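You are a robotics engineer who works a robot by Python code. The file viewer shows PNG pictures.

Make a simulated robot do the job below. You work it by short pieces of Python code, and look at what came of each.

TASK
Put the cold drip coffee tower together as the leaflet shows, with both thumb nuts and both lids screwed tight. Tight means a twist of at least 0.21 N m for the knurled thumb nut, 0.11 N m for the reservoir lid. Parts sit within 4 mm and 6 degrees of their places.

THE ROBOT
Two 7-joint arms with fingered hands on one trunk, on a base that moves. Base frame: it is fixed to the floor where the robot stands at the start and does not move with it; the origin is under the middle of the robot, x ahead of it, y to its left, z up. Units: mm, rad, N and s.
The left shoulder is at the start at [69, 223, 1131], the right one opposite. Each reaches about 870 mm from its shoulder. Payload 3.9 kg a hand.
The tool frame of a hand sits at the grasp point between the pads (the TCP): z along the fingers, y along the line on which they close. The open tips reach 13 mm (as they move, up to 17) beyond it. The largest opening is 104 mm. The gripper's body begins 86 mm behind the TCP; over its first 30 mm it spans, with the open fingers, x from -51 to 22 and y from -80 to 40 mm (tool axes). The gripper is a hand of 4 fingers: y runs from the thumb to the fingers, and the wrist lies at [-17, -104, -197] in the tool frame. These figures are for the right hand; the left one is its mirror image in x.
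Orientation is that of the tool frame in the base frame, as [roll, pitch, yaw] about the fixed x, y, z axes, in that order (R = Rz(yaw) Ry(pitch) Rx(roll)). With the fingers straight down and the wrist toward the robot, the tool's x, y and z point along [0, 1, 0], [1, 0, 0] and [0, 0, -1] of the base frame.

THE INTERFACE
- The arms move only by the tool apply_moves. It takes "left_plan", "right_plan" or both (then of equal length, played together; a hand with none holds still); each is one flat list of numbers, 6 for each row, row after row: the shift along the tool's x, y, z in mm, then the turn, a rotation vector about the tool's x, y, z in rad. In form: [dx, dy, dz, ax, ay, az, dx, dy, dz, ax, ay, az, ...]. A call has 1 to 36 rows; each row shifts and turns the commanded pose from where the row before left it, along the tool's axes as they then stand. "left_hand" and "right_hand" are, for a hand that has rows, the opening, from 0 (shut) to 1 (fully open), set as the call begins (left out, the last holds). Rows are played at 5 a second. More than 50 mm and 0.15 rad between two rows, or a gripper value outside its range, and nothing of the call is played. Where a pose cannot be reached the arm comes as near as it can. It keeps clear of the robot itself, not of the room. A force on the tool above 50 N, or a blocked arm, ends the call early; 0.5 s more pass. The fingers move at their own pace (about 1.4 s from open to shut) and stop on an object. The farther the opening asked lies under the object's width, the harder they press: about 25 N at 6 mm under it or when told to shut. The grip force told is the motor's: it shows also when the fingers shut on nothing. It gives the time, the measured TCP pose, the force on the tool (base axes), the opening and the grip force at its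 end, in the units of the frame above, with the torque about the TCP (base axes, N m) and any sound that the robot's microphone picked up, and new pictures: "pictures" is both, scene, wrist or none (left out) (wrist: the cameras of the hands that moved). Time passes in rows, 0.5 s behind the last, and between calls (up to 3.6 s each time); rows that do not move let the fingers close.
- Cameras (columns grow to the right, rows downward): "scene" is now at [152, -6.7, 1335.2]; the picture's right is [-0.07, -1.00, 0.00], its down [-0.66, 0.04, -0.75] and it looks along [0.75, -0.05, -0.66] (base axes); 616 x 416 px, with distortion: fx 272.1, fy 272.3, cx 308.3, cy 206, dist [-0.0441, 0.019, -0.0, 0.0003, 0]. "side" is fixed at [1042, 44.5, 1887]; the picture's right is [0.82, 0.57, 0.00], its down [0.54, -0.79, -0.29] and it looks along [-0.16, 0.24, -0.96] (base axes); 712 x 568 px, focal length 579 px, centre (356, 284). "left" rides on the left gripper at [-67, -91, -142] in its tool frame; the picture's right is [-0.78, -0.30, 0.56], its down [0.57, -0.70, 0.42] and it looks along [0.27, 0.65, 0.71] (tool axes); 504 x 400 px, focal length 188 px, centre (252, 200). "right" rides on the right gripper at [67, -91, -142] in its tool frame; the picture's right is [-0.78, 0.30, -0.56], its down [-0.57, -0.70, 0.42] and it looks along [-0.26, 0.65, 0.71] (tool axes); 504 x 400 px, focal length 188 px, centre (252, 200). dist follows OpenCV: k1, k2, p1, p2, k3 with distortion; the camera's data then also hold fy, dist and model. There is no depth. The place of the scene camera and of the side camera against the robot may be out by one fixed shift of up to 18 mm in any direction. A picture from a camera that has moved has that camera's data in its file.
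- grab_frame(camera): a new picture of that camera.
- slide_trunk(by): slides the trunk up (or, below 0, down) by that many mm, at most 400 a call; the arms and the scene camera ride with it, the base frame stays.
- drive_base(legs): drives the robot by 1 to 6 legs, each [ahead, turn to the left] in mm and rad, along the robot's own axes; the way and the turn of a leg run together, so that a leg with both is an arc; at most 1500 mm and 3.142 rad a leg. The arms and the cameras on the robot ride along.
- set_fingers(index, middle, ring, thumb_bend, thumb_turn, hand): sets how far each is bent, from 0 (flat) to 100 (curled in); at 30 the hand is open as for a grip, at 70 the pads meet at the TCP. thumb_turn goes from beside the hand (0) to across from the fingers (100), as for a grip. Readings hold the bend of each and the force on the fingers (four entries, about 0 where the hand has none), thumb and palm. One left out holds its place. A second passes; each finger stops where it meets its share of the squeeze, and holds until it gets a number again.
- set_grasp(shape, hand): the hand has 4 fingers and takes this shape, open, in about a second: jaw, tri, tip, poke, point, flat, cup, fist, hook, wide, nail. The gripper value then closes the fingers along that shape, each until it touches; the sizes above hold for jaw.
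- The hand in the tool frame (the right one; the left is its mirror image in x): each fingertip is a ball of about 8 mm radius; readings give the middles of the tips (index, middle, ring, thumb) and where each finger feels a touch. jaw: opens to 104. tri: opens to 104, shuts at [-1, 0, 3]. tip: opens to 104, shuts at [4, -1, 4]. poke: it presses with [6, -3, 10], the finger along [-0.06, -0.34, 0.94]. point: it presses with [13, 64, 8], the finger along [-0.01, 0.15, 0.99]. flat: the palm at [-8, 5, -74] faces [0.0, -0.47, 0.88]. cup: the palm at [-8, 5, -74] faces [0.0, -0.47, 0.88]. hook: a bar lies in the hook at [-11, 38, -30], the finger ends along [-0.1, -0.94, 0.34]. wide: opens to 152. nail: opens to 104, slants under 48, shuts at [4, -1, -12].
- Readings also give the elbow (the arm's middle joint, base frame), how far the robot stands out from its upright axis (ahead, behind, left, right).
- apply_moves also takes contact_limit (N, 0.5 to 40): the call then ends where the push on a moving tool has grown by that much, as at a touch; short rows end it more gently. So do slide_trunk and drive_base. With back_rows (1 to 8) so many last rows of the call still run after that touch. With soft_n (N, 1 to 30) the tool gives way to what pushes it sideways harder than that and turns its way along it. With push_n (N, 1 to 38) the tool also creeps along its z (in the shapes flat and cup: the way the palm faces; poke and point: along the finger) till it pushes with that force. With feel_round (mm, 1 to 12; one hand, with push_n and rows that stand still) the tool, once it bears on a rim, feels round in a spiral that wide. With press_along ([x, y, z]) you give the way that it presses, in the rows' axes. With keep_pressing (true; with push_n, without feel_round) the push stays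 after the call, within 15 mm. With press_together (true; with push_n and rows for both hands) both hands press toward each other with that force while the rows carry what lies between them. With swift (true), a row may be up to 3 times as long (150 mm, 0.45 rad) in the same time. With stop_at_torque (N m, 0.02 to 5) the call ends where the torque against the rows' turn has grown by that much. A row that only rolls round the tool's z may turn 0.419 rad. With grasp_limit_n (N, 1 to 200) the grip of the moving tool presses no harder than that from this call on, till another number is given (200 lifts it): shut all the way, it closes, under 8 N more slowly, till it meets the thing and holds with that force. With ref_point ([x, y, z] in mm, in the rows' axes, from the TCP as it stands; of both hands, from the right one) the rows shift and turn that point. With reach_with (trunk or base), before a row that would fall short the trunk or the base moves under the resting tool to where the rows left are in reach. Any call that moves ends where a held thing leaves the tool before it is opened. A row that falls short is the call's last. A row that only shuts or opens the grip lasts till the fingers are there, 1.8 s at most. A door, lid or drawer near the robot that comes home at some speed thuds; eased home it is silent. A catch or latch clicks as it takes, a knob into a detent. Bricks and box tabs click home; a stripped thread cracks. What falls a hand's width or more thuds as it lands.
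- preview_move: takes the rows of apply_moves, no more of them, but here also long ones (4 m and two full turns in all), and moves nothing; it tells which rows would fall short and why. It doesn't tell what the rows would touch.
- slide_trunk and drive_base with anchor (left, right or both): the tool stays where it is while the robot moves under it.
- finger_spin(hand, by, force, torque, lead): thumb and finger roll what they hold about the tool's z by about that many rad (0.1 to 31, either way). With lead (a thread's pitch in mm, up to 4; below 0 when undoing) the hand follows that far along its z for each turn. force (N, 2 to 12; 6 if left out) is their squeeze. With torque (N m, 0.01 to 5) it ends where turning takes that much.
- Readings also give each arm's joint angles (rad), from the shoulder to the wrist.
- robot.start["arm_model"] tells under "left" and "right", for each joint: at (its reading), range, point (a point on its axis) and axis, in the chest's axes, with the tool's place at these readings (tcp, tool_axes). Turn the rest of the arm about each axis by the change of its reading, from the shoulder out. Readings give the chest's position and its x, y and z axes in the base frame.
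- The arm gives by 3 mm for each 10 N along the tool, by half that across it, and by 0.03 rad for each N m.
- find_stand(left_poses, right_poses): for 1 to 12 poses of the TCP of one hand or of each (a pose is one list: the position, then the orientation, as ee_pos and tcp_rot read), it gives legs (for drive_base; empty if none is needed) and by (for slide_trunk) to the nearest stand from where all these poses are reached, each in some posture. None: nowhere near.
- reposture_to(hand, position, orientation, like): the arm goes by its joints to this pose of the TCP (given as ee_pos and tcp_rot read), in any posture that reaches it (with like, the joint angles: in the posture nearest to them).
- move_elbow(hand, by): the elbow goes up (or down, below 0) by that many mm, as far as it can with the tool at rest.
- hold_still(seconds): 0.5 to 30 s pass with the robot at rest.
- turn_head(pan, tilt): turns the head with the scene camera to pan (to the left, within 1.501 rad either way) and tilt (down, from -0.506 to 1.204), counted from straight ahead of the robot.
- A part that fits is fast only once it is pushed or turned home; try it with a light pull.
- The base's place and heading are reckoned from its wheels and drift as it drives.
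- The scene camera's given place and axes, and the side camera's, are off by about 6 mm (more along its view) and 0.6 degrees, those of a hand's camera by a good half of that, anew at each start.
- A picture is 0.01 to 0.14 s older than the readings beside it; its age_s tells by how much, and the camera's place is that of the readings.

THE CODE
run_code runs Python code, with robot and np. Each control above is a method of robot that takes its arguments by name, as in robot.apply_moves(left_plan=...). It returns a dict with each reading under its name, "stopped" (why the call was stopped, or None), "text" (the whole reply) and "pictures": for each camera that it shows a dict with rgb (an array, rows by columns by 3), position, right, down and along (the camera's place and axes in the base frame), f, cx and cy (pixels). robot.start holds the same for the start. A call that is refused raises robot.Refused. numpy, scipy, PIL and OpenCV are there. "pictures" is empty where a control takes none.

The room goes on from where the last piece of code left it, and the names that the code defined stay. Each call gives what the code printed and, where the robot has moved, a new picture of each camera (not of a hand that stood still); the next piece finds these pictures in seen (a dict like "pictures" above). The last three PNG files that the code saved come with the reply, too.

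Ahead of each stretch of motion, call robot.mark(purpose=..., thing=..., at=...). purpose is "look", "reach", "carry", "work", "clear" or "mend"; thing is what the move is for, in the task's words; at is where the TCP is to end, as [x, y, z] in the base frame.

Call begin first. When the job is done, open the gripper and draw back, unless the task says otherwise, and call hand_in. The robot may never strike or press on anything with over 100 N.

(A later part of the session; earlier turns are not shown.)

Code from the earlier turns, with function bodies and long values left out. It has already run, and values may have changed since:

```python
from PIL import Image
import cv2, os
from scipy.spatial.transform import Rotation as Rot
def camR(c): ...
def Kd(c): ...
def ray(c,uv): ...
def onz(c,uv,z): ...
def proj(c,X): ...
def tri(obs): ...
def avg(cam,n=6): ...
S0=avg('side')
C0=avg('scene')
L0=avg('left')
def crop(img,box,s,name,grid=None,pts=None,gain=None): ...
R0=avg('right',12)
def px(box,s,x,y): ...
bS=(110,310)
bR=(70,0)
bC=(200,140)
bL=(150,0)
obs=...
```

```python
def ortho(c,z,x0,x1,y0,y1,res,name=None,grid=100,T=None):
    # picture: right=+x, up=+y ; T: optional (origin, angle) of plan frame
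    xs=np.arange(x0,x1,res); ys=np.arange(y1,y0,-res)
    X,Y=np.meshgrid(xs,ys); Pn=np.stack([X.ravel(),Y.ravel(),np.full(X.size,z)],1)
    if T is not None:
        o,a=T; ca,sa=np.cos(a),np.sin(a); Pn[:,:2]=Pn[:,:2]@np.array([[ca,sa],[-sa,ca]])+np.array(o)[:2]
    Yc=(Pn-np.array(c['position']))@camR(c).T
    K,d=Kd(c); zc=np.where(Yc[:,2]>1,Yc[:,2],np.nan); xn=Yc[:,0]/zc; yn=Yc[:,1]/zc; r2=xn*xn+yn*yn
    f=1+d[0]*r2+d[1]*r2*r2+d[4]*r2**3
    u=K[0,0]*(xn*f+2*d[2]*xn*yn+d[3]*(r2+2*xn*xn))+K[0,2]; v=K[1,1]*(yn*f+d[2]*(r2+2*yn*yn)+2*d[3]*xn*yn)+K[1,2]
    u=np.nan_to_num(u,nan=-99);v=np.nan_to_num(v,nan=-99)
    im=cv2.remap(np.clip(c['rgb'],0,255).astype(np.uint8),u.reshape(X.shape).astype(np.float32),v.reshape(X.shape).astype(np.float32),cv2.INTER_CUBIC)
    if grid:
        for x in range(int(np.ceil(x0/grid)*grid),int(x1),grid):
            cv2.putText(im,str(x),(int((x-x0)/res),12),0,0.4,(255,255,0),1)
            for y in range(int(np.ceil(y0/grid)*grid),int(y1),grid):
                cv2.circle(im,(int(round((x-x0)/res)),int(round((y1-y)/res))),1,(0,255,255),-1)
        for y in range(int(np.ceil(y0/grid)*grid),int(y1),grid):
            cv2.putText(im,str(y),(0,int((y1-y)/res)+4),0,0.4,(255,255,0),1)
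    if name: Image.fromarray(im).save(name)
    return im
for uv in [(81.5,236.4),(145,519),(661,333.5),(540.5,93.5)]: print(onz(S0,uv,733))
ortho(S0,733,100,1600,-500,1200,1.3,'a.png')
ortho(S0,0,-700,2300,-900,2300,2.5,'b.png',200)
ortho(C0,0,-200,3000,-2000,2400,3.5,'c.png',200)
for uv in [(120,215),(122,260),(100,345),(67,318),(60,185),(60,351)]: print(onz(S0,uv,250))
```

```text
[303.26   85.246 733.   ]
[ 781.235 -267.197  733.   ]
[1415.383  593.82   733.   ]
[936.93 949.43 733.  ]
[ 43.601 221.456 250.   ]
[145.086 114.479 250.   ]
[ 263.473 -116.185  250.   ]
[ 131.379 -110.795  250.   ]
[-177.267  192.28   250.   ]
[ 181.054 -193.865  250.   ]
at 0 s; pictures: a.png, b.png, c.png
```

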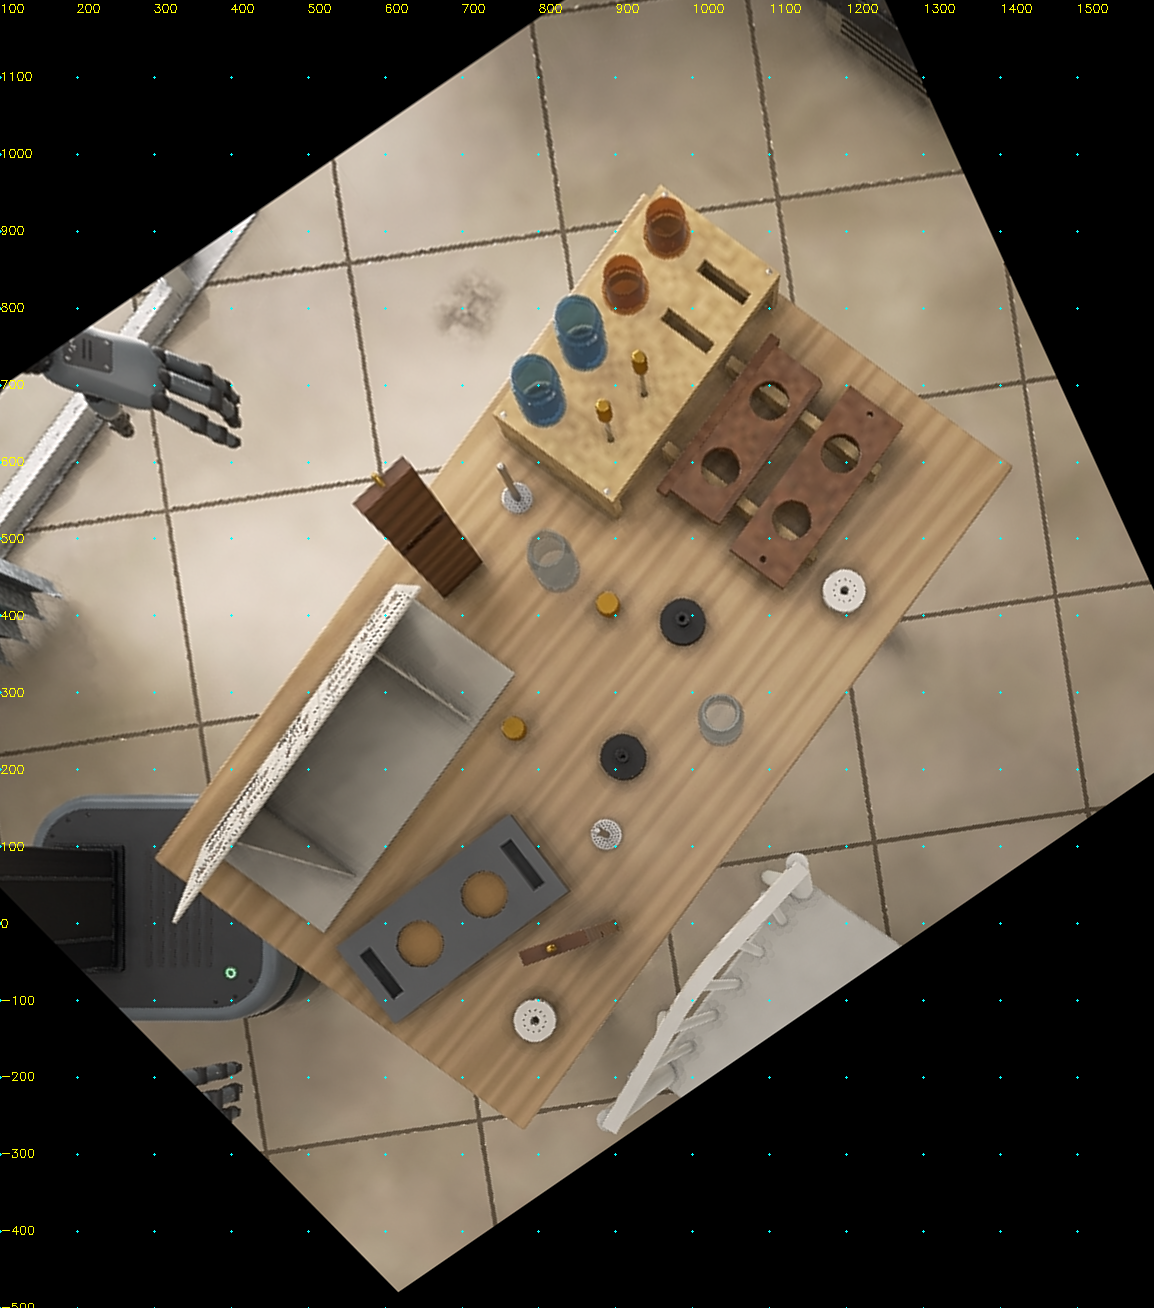

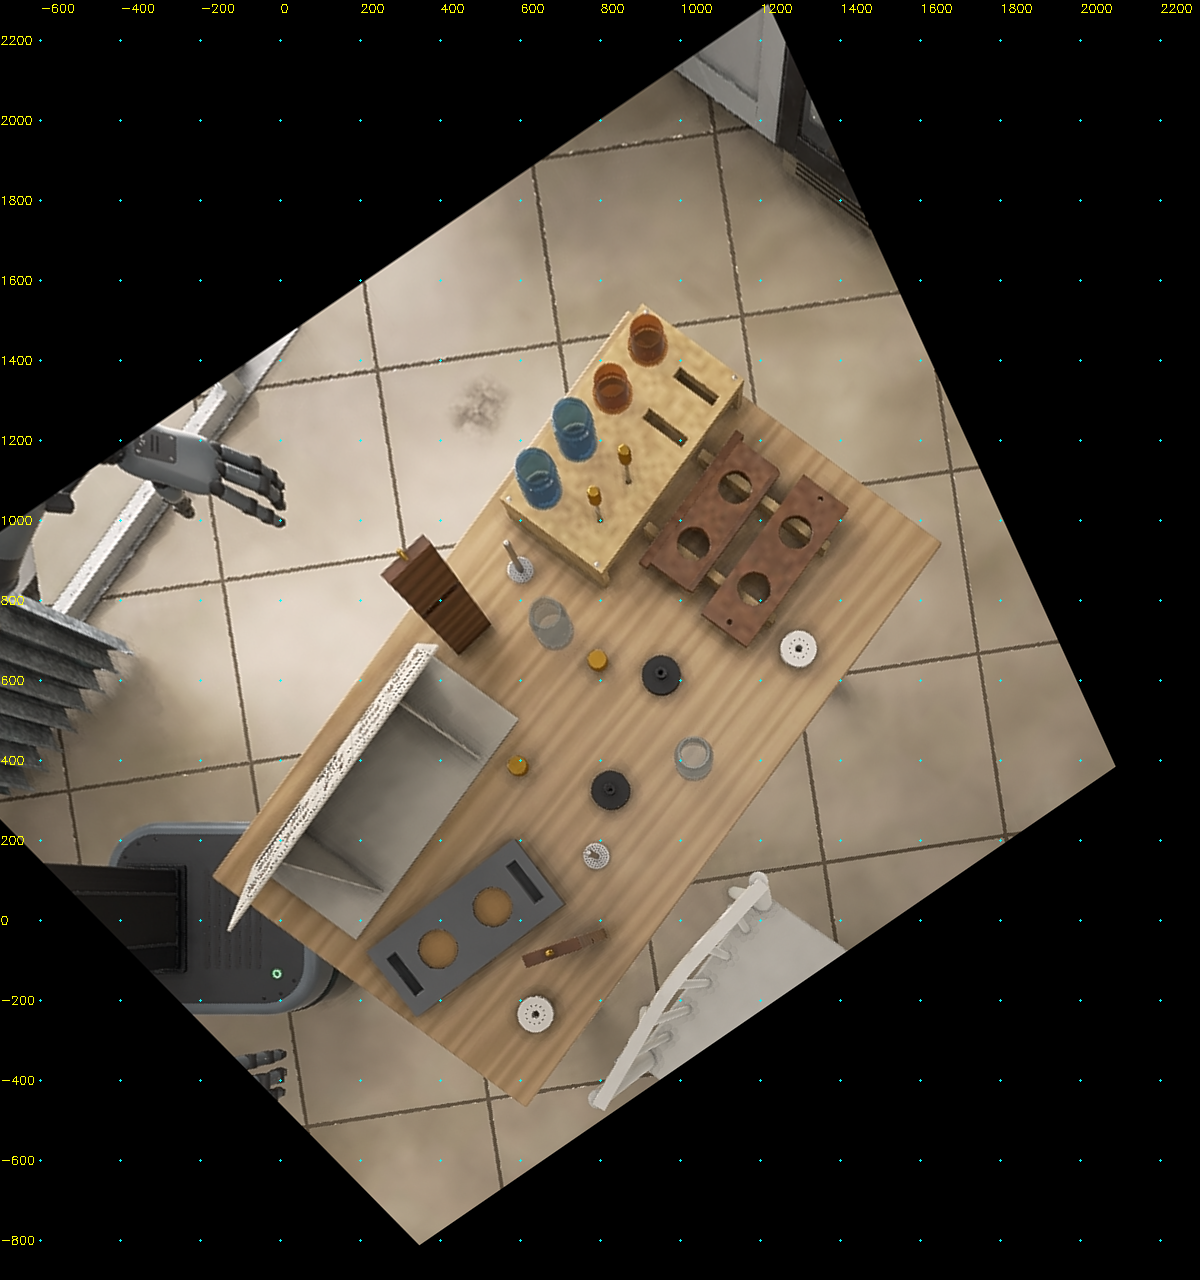

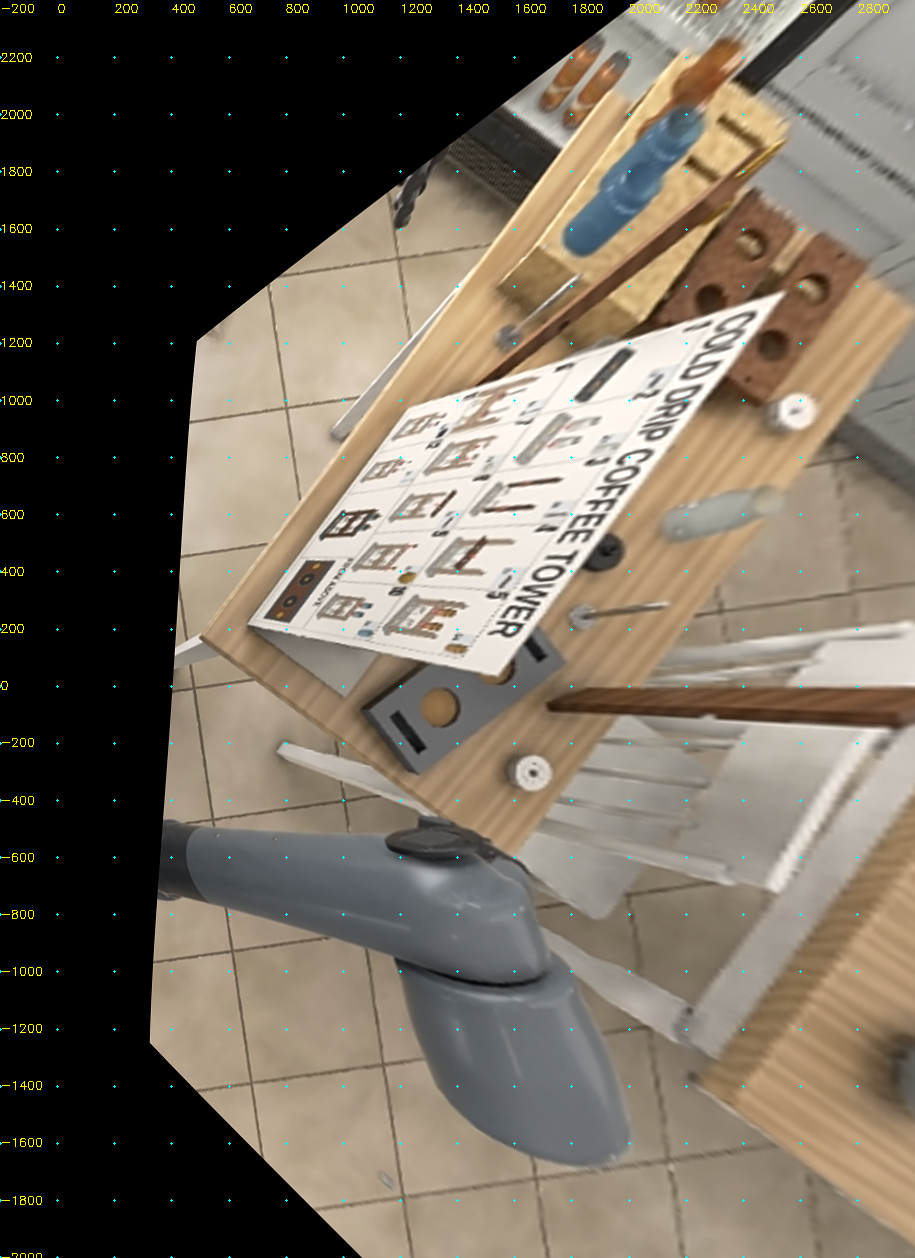

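```python
O=np.array([303.3,85.2]); TA=np.arctan2(949.43-85.25,936.93-303.26)
U=np.array([np.cos(TA),np.sin(TA)]); V=np.array([np.sin(TA),-np.cos(TA)])
def uv(X): X=np.array(X,float); return np.r_[(X[:2]-O)@U,(X[:2]-O)@V,X[2:]]
def xy(u,v,z=None): p=O+u*U+v*V; return p if z is None else np.r_[p,z]
print(np.degrees(TA))
for k,o in {'TR':[(S0,(62.3,273.2)),(C0,(289.2,219))],'TL':[(S0,(307.5,195.5)),(C0,(149.3,153.5))],'BL':[(S0,(298,187)),(C0,(137.2,261.2)),(L0,(314,147))],'chairL':[(S0,(408,469)),(C0,(273,122))],'chairR':[(S0,(191,550)),(C0,(363,147))]}.items():
    X,r=tri(o); print(k,X,r,uv(X))
print('BR',uv(onz(C0,(254,350.5),738)))
for p in [(690,0),(724,323),(286,110)]: pass
print('leg',uv(onz(C0,(344,324),0)),uv(onz(C0,(133,299),0)), 'table2',uv(onz(C0,(287,111),750)))
src=np.float32([(149.3,153.5),(289.2,219),(254,350.5),(137.2,261.2)]); dst=np.float32([(0,0),(1500,0),(1500,1060),(0,1060)])
H=cv2.getPerspectiveTransform(src,dst)
Image.fromarray(cv2.warpPerspective(np.clip(C0['rgb'],0,255).astype(np.uint8),H,(1500,1060),flags=cv2.INTER_CUBIC)).save('a.png')
crop(L0,(280,0,504,150),6,'b.png')
crop(S0,(0,0,340,360),3,'c.png',grid=20)
```

```text
53.74883546216313
TR [ 494.904    7.358 1004.897] [3.8, 3.8] [  50.526  200.545 1004.897]
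TL [ 740.748  338.836 1007.203] [4.0, 4.0] [ 463.215  202.791 1007.203]
BL [622.022 432.453 740.389] [6.0, 9.6, 6.9] [468.505  51.688 740.389]
chairL [1121.744   68.563  904.893] [9.0, 9.0] [470.55  669.858 904.893]
chairR [ 907.237 -222.801  906.96 ] [8.6, 8.6] [108.741 669.163 906.96 ]
BR [ 51.492  59.546 738.   ]
leg [ 20.521 556.209   0.   ] [1044.586   60.538    0.   ] table2 [ 711.718 1095.016  750.   ]
at 0 s; pictures: a.png, b.png, c.png
```

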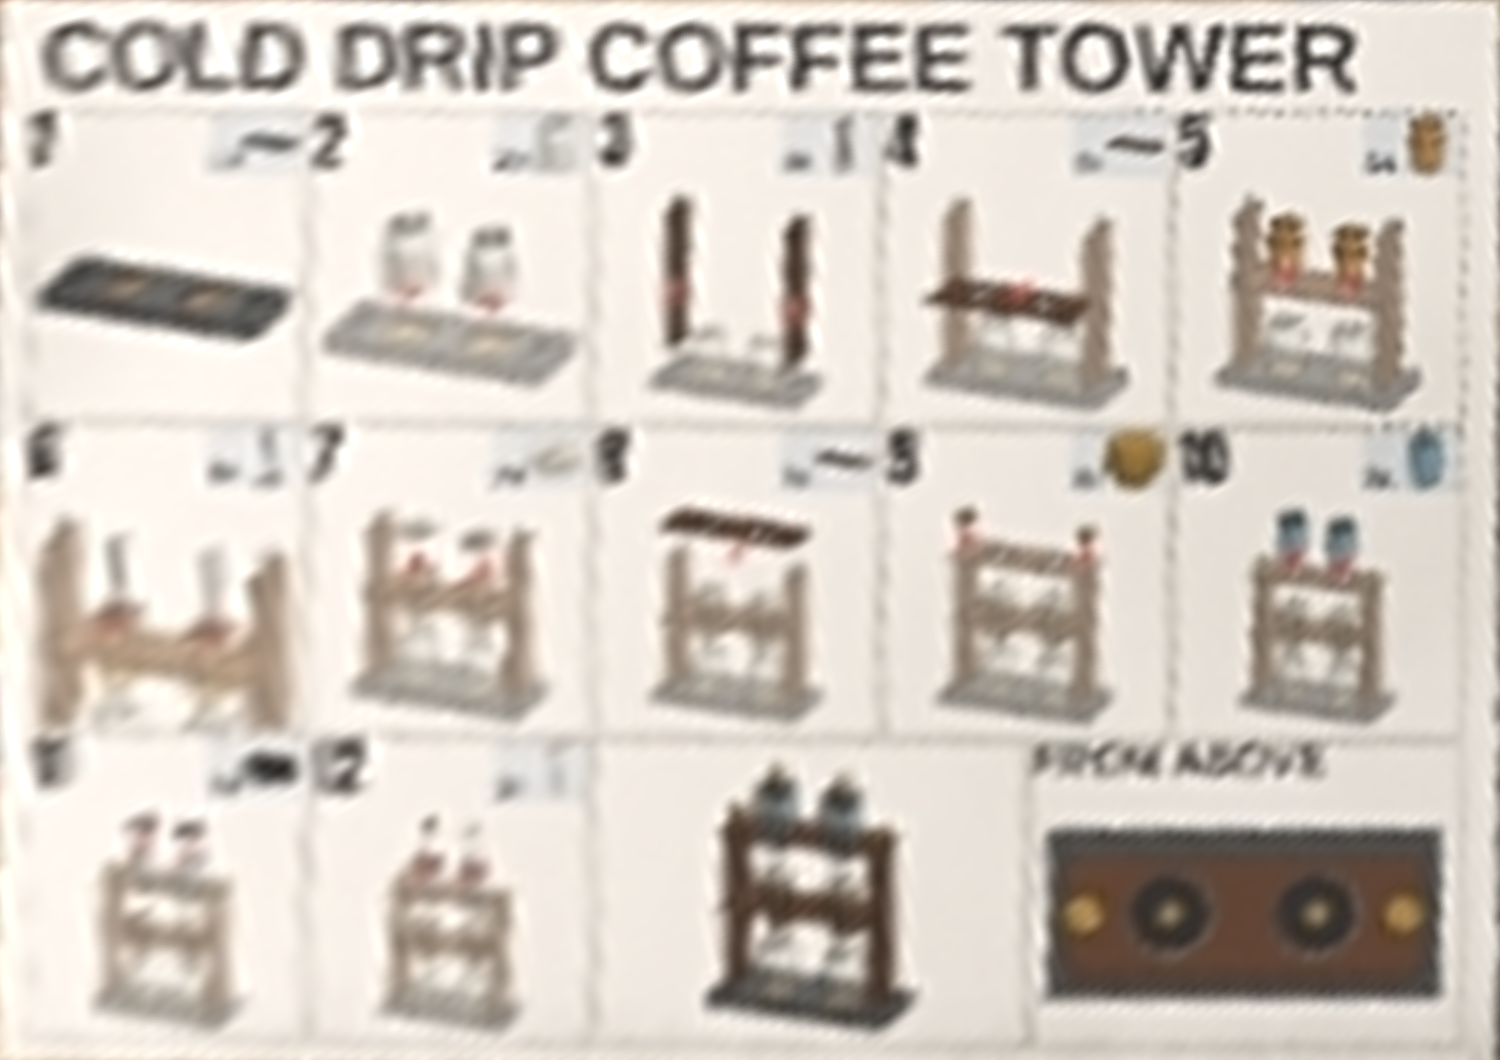

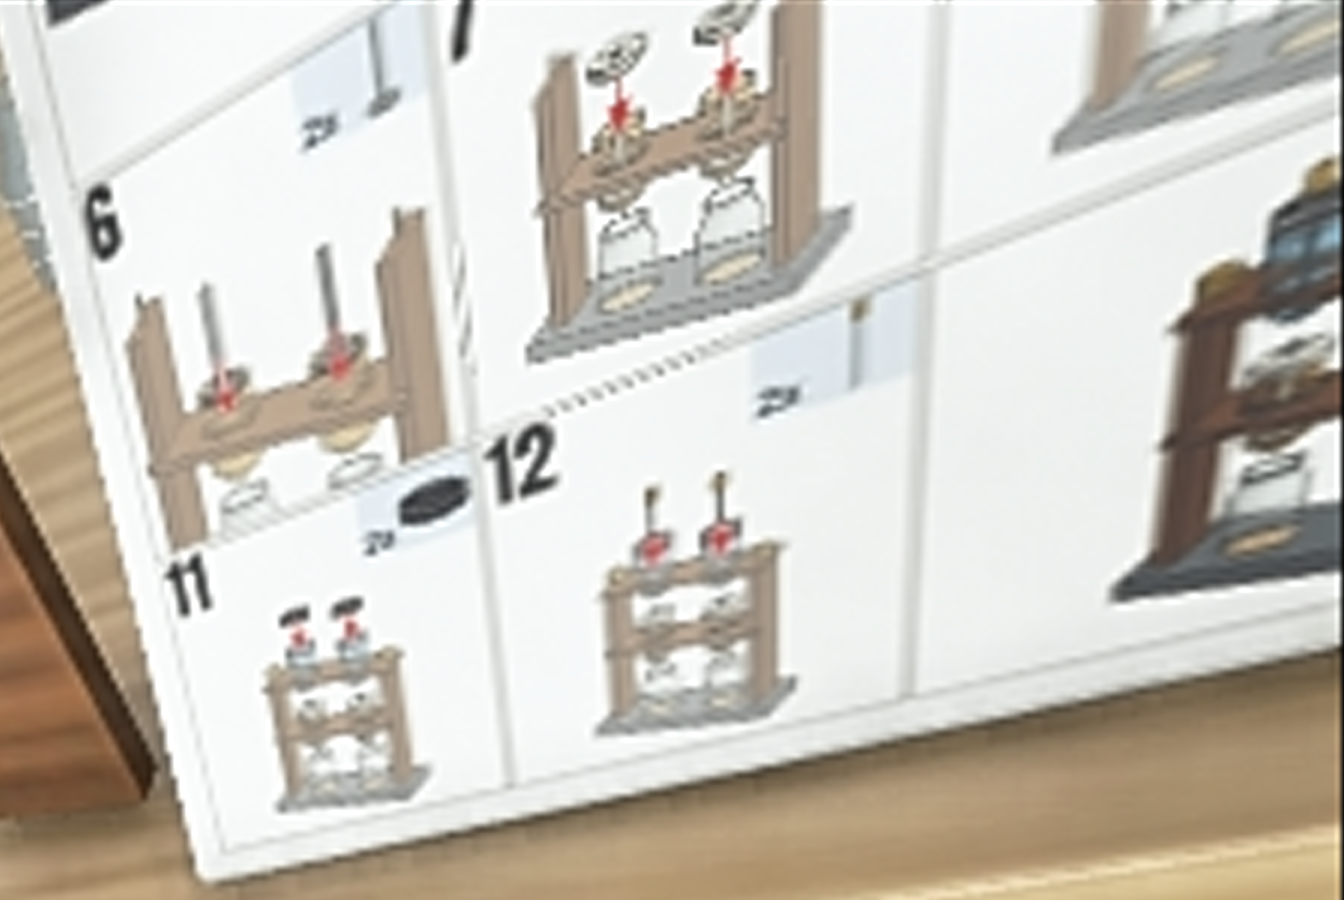

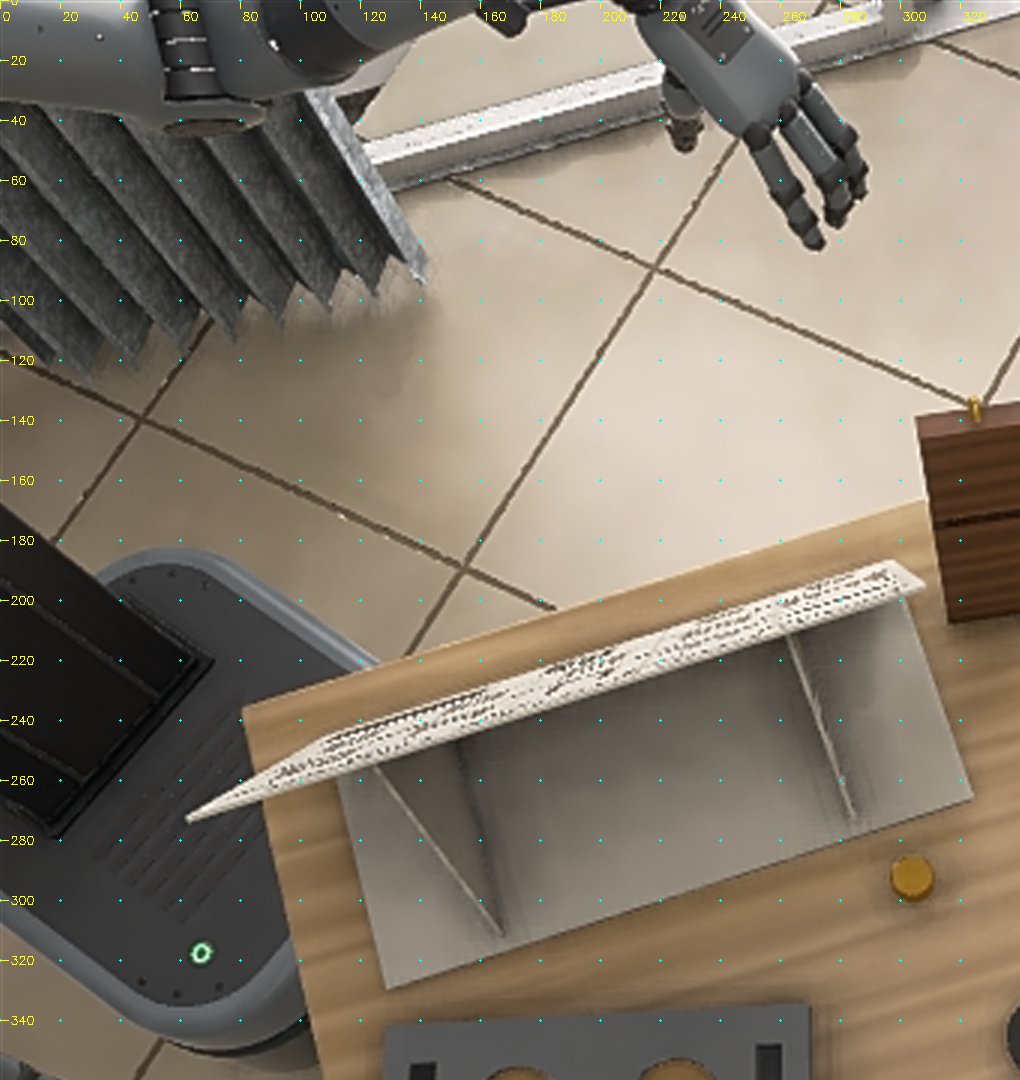

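```python
from scipy.optimize import least_squares
AM=robot.start['arm_model']
def rodr(a,t):
    K=np.array([[0,-a[2],a[1]],[a[2],0,-a[0]],[-a[1],a[0],0]]); return np.eye(3)+np.sin(t)*K+(1-np.cos(t))*K@K
ARM={}
for h in ('left','right'):
    m=AM[h]; ax=np.array(m['axis']); ax/=np.linalg.norm(ax,axis=1)[:,None]
    ARM[h]=dict(ax=ax,pt=np.array(m['point']),q0=np.array(m['at']),rng=np.array(m['range']),tcp=np.array(m['tcp']),R=Rot.from_matrix(np.array(m['tool_axes']).T).as_matrix())
def fk(h,q):
    A=ARM[h]; R=np.eye(3); t=np.zeros(3); pts=[]; axs=[]
    for i in range(7):
        pts.append(R@A['pt'][i]+t); axs.append(R@A['ax'][i])
        Ri=rodr(A['ax'][i],q[i]-A['q0'][i]); t=t+R@(A['pt'][i]-Ri@A['pt'][i]); R=R@Ri
    return R@A['tcp']+t,R@A['R'],np.array(pts),np.array(axs)
def Rdown(phi):  # tool y heading phi (rad), z down
    y=np.array([np.cos(phi),np.sin(phi),0]); z=np.array([0,0,-1.]); return np.column_stack([np.cross(y,z),y,z])
def Rz(a): return rodr(np.array([0,0,1.]),a)
def ik(h,p,R,q,iters=60,qpref=None):
    A=ARM[h]; q=np.array(q,float)
    for it in range(iters):
        pp,RR,pts,axs=fk(h,q)
        e=np.r_[(p-pp)/300,Rot.from_matrix(R@RR.T).as_rotvec()]
        if np.linalg.norm(e)<3e-4 and (qpref is None or it>15): break
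        J=np.vstack([np.cross(axs,pp-pts).T/300,axs.T])
        Jp=J.T@np.linalg.inv(J@J.T+1e-3*np.eye(6)); dq=Jp@e
        if qpref is not None and it<15: dq+=0.3*(np.eye(7)-Jp@J)@(qpref-q)
        n=np.abs(dq).max()
        if n>0.4: dq*=0.4/n
        q=np.clip(q+dq,A['rng'][:,0]+0.03,A['rng'][:,1]-0.03)
    return q,np.linalg.norm(e)
# max wrist reach
for q4 in (0.04,0.3,0.6,1.0,2.5):
    q=ARM['right']['q0'].copy(); q[3]=q4; p,R,pts,axs=fk('right',q); print(q4,np.linalg.norm(pts[5]-pts[1]))
p,R,pts,axs=fk('right',ARM['right']['q0']); print((pts-p)@R, axs@R)
print(onz(S0,(142,95),0),uv(onz(S0,(142,95),0)),uv(onz(S0,(29,127),0)),uv(onz(S0,(130,62),0)),uv(onz(S0,(335,10),0)))
r=robot.preview_move(right_plan=[0,300,0,0,0,0]); print(r)
```

```text
0.04 633.9632189246006
0.3 633.6080175969472
0.6 620.1304312685178
1.0 580.9717800522346
2.5 258.64591782365346
[[  13.616 -389.013 -206.156]
 [ -55.786 -385.954 -206.384]
 [ -58.228 -373.247 -120.586]
 [ -53.141 -316.024   75.81 ]
 [ -17.659 -236.71     3.417]
 [ -16.859 -104.43  -196.596]
 [ -16.796  -71.325 -152.6  ]] [[-0.955 -0.001 -0.296]
 [-0.044 -0.988  0.145]
 [-0.027  0.147  0.989]
 [-0.934  0.348 -0.078]
 [ 0.259  0.512 -0.819]
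 [-0.961  0.22  -0.166]
 [ 0.     0.602  0.799]]
[-365.42   666.892   -0.   ] [  73.664 -883.248   -0.   ] [-353.    -886.884    0.   ] [   63.782 -1042.248     0.   ] [  885.819 -1012.973     0.   ]
{'stopped': None, 'text': 'every row is in reach\nright fingertips at the last pose, as now bent (base frame): [[818.0, -155.0, 921.0], [819.0, -178.0, 920.0], [818.0, -202.0, 924.0], [699.0, -167.0, 923.0]]', 'every row is in reach': '', 'right fingertips at the last pose, as now bent (base frame)': [[818.0, -155.0, 921.0], [819.0, -178.0, 920.0], [818.0, -202.0, 924.0], [699.0, -167.0, 923.0]], 'pictures': {}}
at 0 s; pictures: scene, side
```

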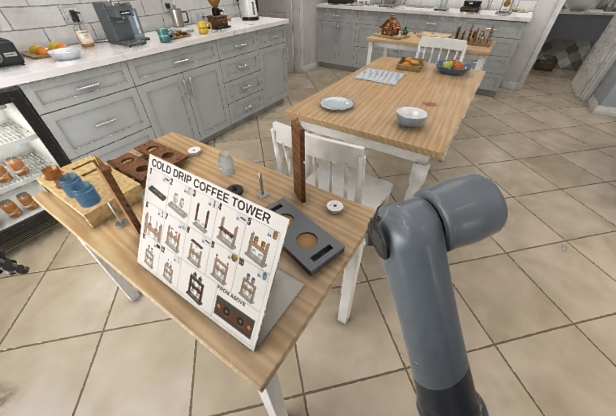

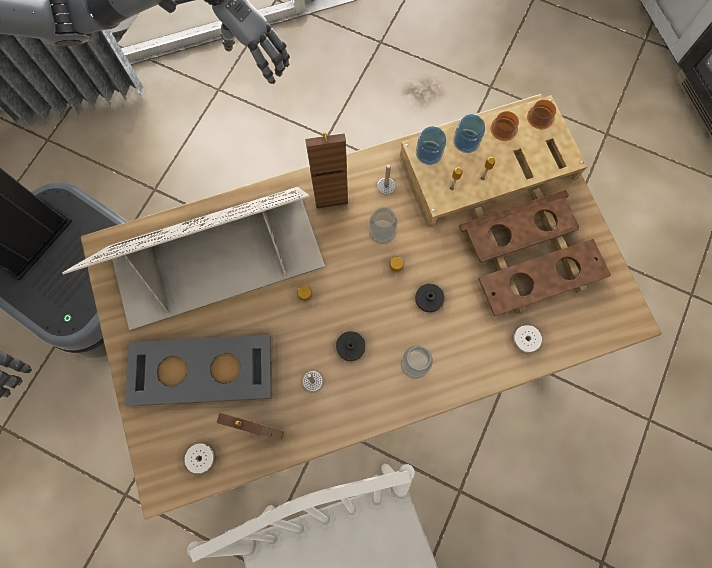

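```python
def seg(a,b,n=8): return a+np.linspace(0,1,n)[:,None]*(b-a)
def uvs(Pn): Pn=np.atleast_2d(Pn); return np.column_stack([(Pn[:,:2]-O)@U,(Pn[:,:2]-O)@V,Pn[:,2]])
def d_leaf(Pn):
    Q=uvs(Pn); a=np.array([55,735.]); b=np.array([202,1007.]); d=b-a
    t=np.clip((Q[:,1:]-a)@d/(d@d),0,1); e=Q[:,1:]-(a+t[:,None]*d)
    du=np.maximum(0,np.maximum(48-Q[:,0],Q[:,0]-468)); return np.sqrt((e**2).sum(1)+du**2)
def spheres(h,q,cp,cR):
    p,R,pts,axs=fk(h,q); s=1 if h=='right' else -1
    T=lambda x:p+R@np.array([s*x[0],x[1],x[2]],float)
    Pn=np.vstack([seg(pts[2],pts[3],5),seg(pts[3],pts[4],3),seg(pts[4],pts[5],6),seg(pts[5],T([-14,-20,-100]),4),[T([67,-91,-142])],[T([0,-60,-30]),T([0,-60,0]),T([-12,60,0]),T([-12,50,-50])]])
    r=np.r_[[60]*5,[55]*3,[45]*6,[45]*4,25,15,12,30,35]
    return Pn@cR.T+cp,r
def swivels(h,pc,Rc,n=40):
    # family of IK solutions (chest frame) walking the self-motion from the default posture
    A=ARM[h]; q,e=ik(h,pc,Rc,ARM['right']['q0']*(1 if h=='right' else np.array([1,1,-1,1,-1,1,-1])),100)
    if e>2e-3:
        q,e=ik(h,pc,Rc,[0.8,0.5,0,1.0,0,-1.0,0],100)
        if e>2e-3: return []
    out=[q]
    for sg in (1,-1):
        qq=q.copy(); prev=None
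        for k in range(n):
            pp,RR,pts,axs=fk(h,qq); J=np.vstack([np.cross(axs,pp-pts).T/300,axs.T]); nv=np.linalg.svd(J)[2][-1]
            if prev is None: nv=nv*sg*np.sign(nv[2]+1e-9)
            elif nv@prev<0: nv=-nv
            prev=nv; q2,e=ik(h,pc,Rc,qq+0.2*nv,10)
            if e>2e-3 or np.linalg.norm(q2-qq)<0.05: break
            qq=q2; out.append(qq)
    return out
def test(h,stand,zc,X,phi):
    cp=np.r_[xy(stand[0],stand[1]),zc]; cR=Rz(np.radians(stand[2]))
    pc=cR.T@(X-cp); Rc=cR.T@Rdown(np.radians(phi))
    w=pc+Rc@np.array([-17*(1 if h=='right' else -1),-104,-197]); d=np.linalg.norm(w-ARM[h]['pt'][1])
    if d>628: return d,None
    Q=swivels(h,pc,Rc,12)
    if not Q: return d,None
    res=[]
    for q in Q:
        Pn,r=spheres(h,q,cp,cR); res.append(((d_leaf(Pn)-r).min(),fk(h,q)[2][3][2]+zc))
    res=np.array(res); return d,(round(res[res[:,1].argmin(),0]),round(res[:,0].max()))
tasks={'padfar':(115,352,815,-80),'padnear':(211,380,815,-80),'S1':(53,334,1010,-53),'shelf':(163,366,890,-53),'cupfar':(115,352,925,-53),'disc1':(118,525,745,-75),'post1':(253,519,1000,-60),'filt1':(367,458,805,-50),'nut1':(411,280,745,-110),'lid1':(464,412,745,-45),'car1':(575,484,800,-30),'disc2':(805,515,745,0),'top':(885,410,765,-36),'cup2':(1032,74,830,20)}
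for st in [(600,-100,-36),(600,-50,-50),(650,0,-50)]:
    print(st)
    for k,(u,v,z,phi) in tasks.items():
        print('  ',k,[(zc,)+tuple(map(lambda a: round(a) if isinstance(a,float) else a,test('right',st,zc,xy(u,v,z),phi))) for zc in (1130,1250,1370)])
```

```text
(600, -100, -36)
   padfar [(1130, 374, (-45, -14)), (1250, 427, (-45, -9)), (1370, 504, (-26, 18))]
   padnear [(1130, 357, (-45, -15)), (1250, 412, (-30, 1)), (1370, 492, (-33, 19))]
   S1 [(1130, 409, (1, 63)), (1250, 404, (22, 63)), (1370, 434, (63, 63))]
   shelf [(1130, 353, (-46, 43)), (1250, 387, (-6, 54)), (1370, 451, (27, 54))]
   cupfar [(1130, 370, (-33, 65)), (1250, 391, (9, 65)), (1370, 445, (54, 65))]
   disc1 [(1130, 538, (-43, -5)), (1250, 591, (-38, 57)), (1370, 661, None)]
   post1 [(1130, 459, (-35, 96)), (1250, 457, (-28, 150)), (1370, 486, (48, 204))]
   filt1 [(1130, 400, (-38, -18)), (1250, 453, (-36, 31)), (1370, 528, (-31, 59))]
   nut1 [(1130, 346, (-31, 2)), (1250, 424, (-29, -2)), (1370, 518, (-18, -6))]
   lid1 [(1130, 392, (-40, -13)), (1250, 462, (-43, -11)), (1370, 549, (-30, 12))]
   car1 [(1130, 462, (-50, 48)), (1250, 510, (-41, 82)), (1370, 579, (-13, 103))]
   disc2 [(1130, 615, (-20, 65)), (1250, 662, None), (1370, 725, None)]
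   top [(1130, 616, None), (1250, 659, None), (1370, 719, None)]
   cup2 [(1130, 571, None), (1250, 604, None), (1370, 658, None)]
(600, -50, -50)
   padfar [(1130, 373, (-44, -20)), (1250, 426, (-44, -13)), (1370, 503, (-27, -4))]
   padnear [(1130, 359, (-43, -23)), (1250, 414, (-32, -4)), (1370, 493, (-33, 16))]
   S1 [(1130, 405, (4, 63)), (1250, 400, (23, 63)), (1370, 430, (63, 63))]
   shelf [(1130, 352, (-36, 43)), (1250, 386, (-5, 51)), (1370, 450, (27, 54))]
   cupfar [(1130, 367, (-33, 65)), (1250, 389, (15, 65)), (1370, 443, (54, 65))]
   disc1 [(1130, 539, (-40, -31)), (1250, 592, (-36, 48)), (1370, 662, None)]
   post1 [(1130, 462, (-40, 101)), (1250, 460, (-25, 153)), (1370, 489, (49, 206))]
   filt1 [(1130, 406, (-39, -17)), (1250, 458, (-35, 33)), (1370, 533, (-30, 61))]
   nut1 [(1130, 355, (-30, 7)), (1250, 431, (-32, -1)), (1370, 524, (-19, -4))]
   lid1 [(1130, 400, (-40, -13)), (1250, 468, (-40, -7)), (1370, 555, (-30, 13))]
   car1 [(1130, 472, (-51, 62)), (1250, 518, (-40, 92)), (1370, 586, (-12, 105))]
   disc2 [(1130, 626, (-45, 71)), (1250, 672, None), (1370, 735, None)]
   top [(1130, 628, None), (1250, 670, None), (1370, 730, None)]
   cup2 [(1130, 583, None), (1250, 615, None), (1370, 668, None)]
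(650, 0, -50)
   padfar [(1130, 365, (-50, -16)), (1250, 420, (-37, -11)), (1370, 498, (-30, -3))]
   padnear [(1130, 333, (-50, -18)), (1250, 392, (-39, -1)), (1370, 475, (-31, 16))]
   S1 [(1130, 416, (-4, 63)), (1250, 411, (7, 63)), (1370, 440, (63, 63))]
   shelf [(1130, 344, (-46, 44)), (1250, 379, (-15, 54)), (1370, 444, (26, 54))]
   cupfar [(1130, 368, (-49, 65)), (1250, 389, (-5, 65)), (1370, 444, (53, 65))]
   disc1 [(1130, 518, (-58, 3)), (1250, 573, (-53, 73)), (1370, 645, None)]
   post1 [(1130, 427, (-55, 93)), (1250, 425, (-44, 148)), (1370, 456, (45, 202))]
   filt1 [(1130, 361, (-37, -17)), (1250, 419, (-38, 25)), (1370, 500, (-30, 54))]
   nut1 [(1130, 301, (-31, 15)), (1250, 387, (-26, 10)), (1370, 488, (-16, 7))]
   lid1 [(1130, 348, (-43, 10)), (1250, 425, (-44, 1)), (1370, 519, (-27, 6))]
   car1 [(1130, 410, (-44, 51)), (1250, 463, (-30, 85)), (1370, 538, (-6, 109))]
   disc2 [(1130, 560, (-33, 81)), (1250, 611, (3, 129)), (1370, 679, None)]
   top [(1130, 562, None), (1250, 608, None), (1370, 674, None)]
   cup2 [(1130, 530, None), (1250, 566, None), (1370, 623, None)]
at 0 s; pictures: none, as the robot has not moved
```

```python
def d_box(Q,lo,hi):
    d=np.maximum(0,np.maximum(np.array(lo)-Q,Q-np.array(hi))); return np.linalg.norm(d,axis=1)
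def d_chair(Pn): return d_box(uvs(Pn),(90,625,0),(490,700,912))
def test2(h,stand,zc,X,phi):
    cp=np.r_[xy(stand[0],stand[1]),zc]; cR=Rz(np.radians(stand[2]))
    pc=cR.T@(X-cp); Rc=cR.T@Rdown(np.radians(phi))
    w=pc+Rc@np.array([-17*(1 if h=='right' else -1),-104,-197]); d=np.linalg.norm(w-ARM[h]['pt'][1])
    if d>628: return round(d),None
    Q=swivels(h,pc,Rc,10)
    if not Q: return round(d),'noik'
    res=[]
    for q in Q:
        Pn,r=spheres(h,q,cp,cR); res.append(((d_leaf(Pn)-r).min(),(d_chair(Pn)-r).min(),fk(h,q)[2][3][2]+zc))
    res=np.array(res); i=res[:,2].argmin(); return round(d),len(Q),tuple(int(x) for x in res[i,:2])
tasksF={'car2':(615,191,800,143),'car1':(575,484,800,143),'padfar':(115,352,815,190),'post2':(528,104,1000,132),'S1':(53,334,1010,217),'post1':(253,519,1000,288),'post1w':(253,519,1000,198),'S2':(273,398,1010,217),'shelfpick':(900,287,765,143.7),'shelf':(185,290,890,127),'cup2':(1032,74,830,105),'cupfar':(115,352,925,127),'cupfar2':(115,352,925,165),'disc1':(118,525,745,225),'filt1':(367,458,805,170),'filt2':(652,106,805,140),'nut1':(411,280,745,170),'disc2':(805,515,745,80),'top':(885,410,765,143.7),'lidfar':(115,352,1110,180),'needle':(115,352,1230,180)}
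for st in [(780,660,143.7)]:
    for k,(u,v,z,phi) in tasksF.items():
        print('  ',k,[(zc,)+test2('left',st,zc,xy(u,v,z),phi) for zc in (1230,1330,1430)])
for p,z in [((415,480),450),((437,567),450),((385,468),905),((543,385),0)]: print(uv(onz(S0,p,z)))
crop(C0,(250,90,460,260),5,'a.png',grid=20)
```

```text
car2 [(1230, 379, 12, (100, 5)), (1330, 448, 11, (100, 90)), (1430, 527, 11, (100, 157))]
   car1 [(1230, 233, 11, (259, 62)), (1330, 333, 'noik'), (1430, 433, 12, (259, 62))]
   padfar [(1230, 464, 21, (141, 1)), (1330, 518, 21, (141, 82)), (1430, 585, 21, (141, 158))]
   post2 [(1230, 396, 14, (45, 114)), (1330, 417, 13, (45, 123)), (1430, 459, 13, (45, 192))]
   S1 [(1230, 461, 21, (108, 84)), (1330, 477, 21, (108, 126)), (1430, 512, 21, (108, 203))]
   post1 [(1230, 275, 11, (184, 71)), (1330, 303, 5, (219, 71)), (1430, 359, 11, (219, 71))]
   post1w [(1230, 232, 'noik'), (1330, 266, 'noik'), (1430, 327, 7, (261, 101))]
   S2 [(1230, 241, 'noik'), (1330, 270, 12, (160, 113)), (1430, 328, 11, (160, 192))]
   shelfpick [(1230, 467, 11, (319, 57)), (1330, 531, 11, (317, 119)), (1430, 605, 11, (327, 231))]
   shelf [(1230, 488, 21, (29, 56)), (1330, 526, 21, (29, 109)), (1430, 579, 21, (29, 212))]
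   cup2 [(1230, 631, None), (1330, 670, None), (1430, 721, None)]
   cupfar [(1230, 521, 12, (68, 67)), (1330, 550, 21, (68, 128)), (1430, 595, 21, (68, 202))]
   cupfar2 [(1230, 455, 21, (77, 27)), (1330, 488, 21, (77, 100)), (1430, 539, 21, (77, 189))]
   disc1 [(1230, 446, 21, (271, -9)), (1330, 516, 21, (271, 27)), (1430, 595, 21, (271, 27))]
   filt1 [(1230, 280, 5, (227, 46)), (1330, 366, 11, (227, 63)), (1430, 458, 12, (227, 63))]
   filt2 [(1230, 451, 12, (115, 57)), (1330, 509, 11, (115, 106)), (1430, 579, 12, (115, 214))]
   nut1 [(1230, 375, 11, (99, 33)), (1330, 456, 11, (99, 70)), (1430, 544, 13, (99, 119))]
   disc2 [(1230, 327, 11, (364, -6)), (1330, 418, 12, (375, 54)), (1430, 512, 13, (377, 119))]
   top [(1230, 418, 11, (346, -1)), (1330, 488, 11, (338, 81)), (1430, 567, 12, (351, 170))]
   lidfar [(1230, 427, 11, (119, 86)), (1330, 421, 21, (119, 138)), (1430, 438, 21, (119, 195))]
   needle [(1230, 464, 8, (218, 162)), (1330, 431, 10, (218, 181)), (1430, 420, 21, (218, 228))]
[518.383 713.218 450.   ]
[498.748 903.75  450.   ]
[442.939 650.463 905.   ]
[1049.025  606.82     0.   ]
at 0 s; pictures: a.png
```

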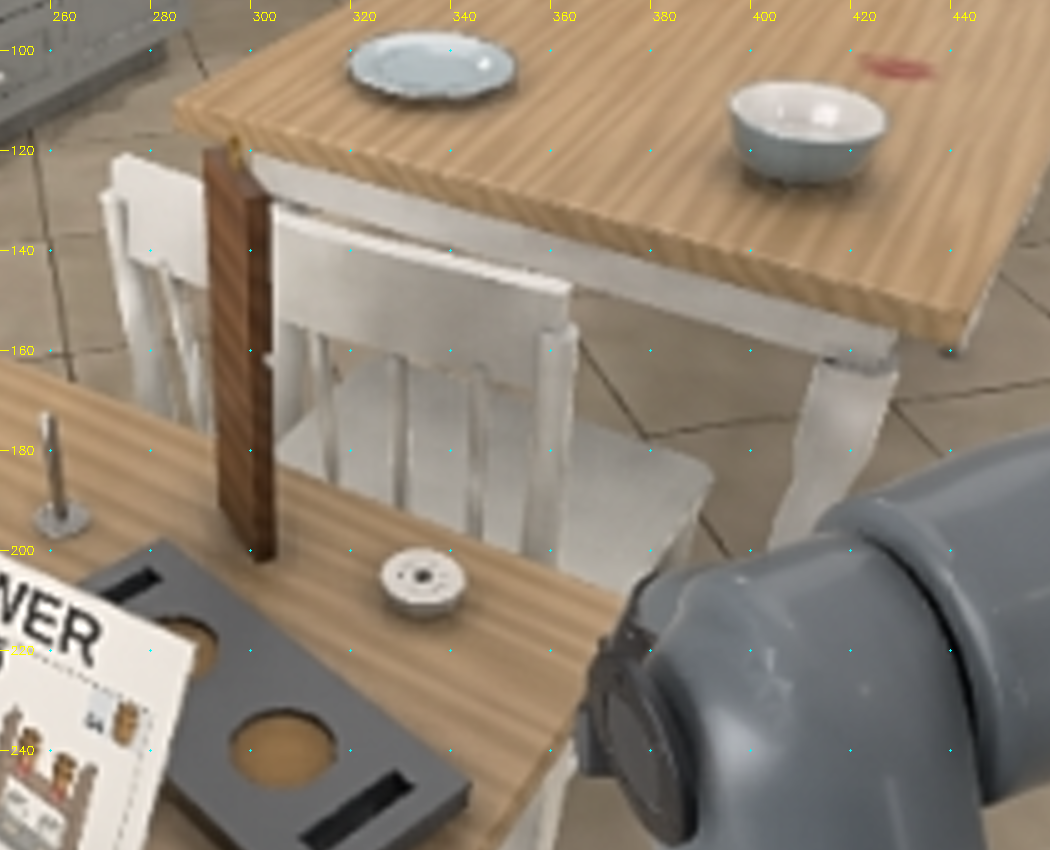

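```python
ST=dict(robot.start); LOG=[]
def upd(r):
    for k,v in r.items():
        if k not in('pictures','text'): ST[k]=v
    LOG.append({k:v for k,v in r.items() if k!='pictures'}); return r
def pose(h='left'): return np.array(ST[h+'_ee_pos'],float),Rot.from_euler('xyz',ST[h+'_tcp_rot']).as_matrix()
def phi_of(R): return np.degrees(np.arctan2(R[1,1],R[0,1]))
def show(r,h='left'):
    p,R=pose(h)
    print('t',ST['t'],'stop:',r.get('stopped'),'|',h,'p',p,'uv',uv(p)[:2].round(0),'phi %.1f'%phi_of(R),'tilt',np.degrees(R[:2,2]).round(2),'F',ST[h+'_contact_force'],'T',ST[h+'_ft_torque'],'w',ST[h+'_grip_width'],'gf',ST[h+'_gripper_force'],'elb',ST[h+'_elbow'],'q',ST[h+'_joint angles'],'chest',ST['chest position'])
    known=('t:','left_','right_','trunk travel','robot x','stands out','chest ','head pan')
    for l in r['text'].split('\n'):
        if not l.startswith(known): print('   >',l)
def D(phi): return Rdown(np.radians(phi))
def densify(p0,R0,wps,blend=40):
    Ps=[np.array(p0,float)]+[np.array(w[0],float) for w in wps]; Rs=[R0]
    for w in wps: Rs.append(Rs[-1] if (len(w)<2 or w[1] is None) else (D(w[1]) if np.isscalar(w[1]) else w[1]))
    bl=[0]+[(w[2] if len(w)>2 else blend) for w in wps]
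    n=len(Ps)-1; L=[max(np.linalg.norm(Ps[i+1]-Ps[i]),1e-6) for i in range(n)]
    def at(i,f): return Ps[i]+(Ps[i+1]-Ps[i])*f, Rot.from_rotvec(Rot.from_matrix(Rs[i+1]@Rs[i].T).as_rotvec()*f).as_matrix()@Rs[i]
    def mix(a,b,f): return a[0]+(b[0]-a[0])*f, Rot.from_rotvec(Rot.from_matrix(b[1]@a[1].T).as_rotvec()*f).as_matrix()@a[1]
    out=[]
    for i in range(n):
        f0=0 if i==0 else min(0.5,bl[i]/L[i]); f1=1 if i==n-1 else 1-min(0.5,bl[i+1]/L[i])
        for f in np.linspace(f0,f1,25): out.append(at(i,f))
        if i<n-1:
            a=at(i,f1); c=at(i+1,min(0.5,bl[i+1]/L[i+1])); b=(Ps[i+1],Rs[i+1])
            for f in np.linspace(0,1,14)[1:-1]: out.append(mix(mix(a,b,f),mix(b,c,f),f))
    return out
def sample(dense,v=42,w=0.125,n=None,ease=True):
    s=[0]
    for a,b in zip(dense[:-1],dense[1:]):
        s.append(s[-1]+max(np.linalg.norm(b[0]-a[0])/v,np.linalg.norm(Rot.from_matrix(b[1]@a[1].T).as_rotvec())/w,1e-9))
    s=np.array(s); S=s[-1]
    if n is None: n=max(1,int(np.ceil(S+(1.6 if ease and S>1 else 0))))
    wt=np.ones(n)
    if ease and n>=4: wt[0]=0.55; wt[-1]=0.3; wt[-2]=0.65
    elif ease and n==3: wt[-1]=0.5
    t=np.cumsum(wt)/wt.sum()*S; out=[]
    for x in t:
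        i=min(np.searchsorted(s,x),len(s)-1); i=max(i,1); f=np.clip((x-s[i-1])/(s[i]-s[i-1]),0,1); a,b=dense[i-1],dense[i]
        out.append((a[0]+(b[0]-a[0])*f,Rot.from_rotvec(Rot.from_matrix(b[1]@a[1].T).as_rotvec()*f).as_matrix()@a[1]))
    return out
def torows(p,R,poses):
    rows=[]
    for p2,R2 in poses:
        rows+=list(R.T@(p2-p))+list(Rot.from_matrix(R.T@R2).as_rotvec()); p,R=p2,R2
    return [float(round(x,5)) for x in rows]
def plan(h,wps,v=42,w=0.125,n=None,blend=40,ease=True,start=None):
    p,R=start if start is not None else pose(h); ps=sample(densify(p,R,wps,blend),v,w,n,ease); return torows(p,R,ps),ps
rl,pl=plan('left',[((430,285,905),0)],n=11); rr,pr=plan('right',[((380,-500,930),-15)],n=11)
robot.mark(purpose='reach',thing='carafe (arms in for the drive round the table)',at=[430,285,905])
r=upd(robot.apply_moves(left_plan=rl,right_plan=rr)); show(r); show(r,'right'); print(ST['stands out'])
L1=avg('left',10); R1=avg('right',6); C1=avg('scene',3)
print({k:v for k,v in L1.items() if k!='rgb'})
crop(L1,(110,0,504,300),3.5,'a.png')
```

```text
t 2.7 stop: None | left p [427.9 285.9 904.1] uv [236. -18.] phi 0.0 tilt [0.09 0.  ] F [0.9, -0.2, -0.1] T [-0.01, 0.01, 0.0] w 103.4 gf 0.1 elb [101.0, 234.6, 842.7] q [0.003, 0.042, 0.065, 2.512, 0.075, -1.869, -0.003] chest [-0.9, 0.6, 1130.2]
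   > left joints allow a turn about the tool's z of: [4.189, -1.047]
   > right joints allow a turn about the tool's z of: [4.014, -3.665]
t 2.7 stop: None | right p [ 379.3 -498.4  929.7] uv [-426.  406.] phi -14.8 tilt [-0.19 -0.13] F [0.2, -0.1, -1.0] T [0.02, 0.02, 0.01] w 103.9 gf 0.0 elb [113.2, -324.3, 861.6] q [0.066, 0.295, 0.731, 2.335, 0.454, -1.923, -0.127] chest [-0.9, 0.6, 1130.2]
   > left joints allow a turn about the tool's z of: [4.189, -1.047]
   > right joints allow a turn about the tool's z of: [4.014, -3.665]
[506.0, 235.0, 337.0, 559.0]
{'position': array([ 339.4,  217.3, 1046.9]), 'right': array([-0.295, -0.776, -0.557]), 'down': array([-0.702,  0.572, -0.425]), 'along': array([ 0.649,  0.265, -0.713]), 'f': 187.9, 'cx': 252.0, 'cy': 200.0, 'age_s': 0.039, 'sd': np.float64(5.693389013552586)}
at 3 s; pictures: scene, right, left, side, a.png
```

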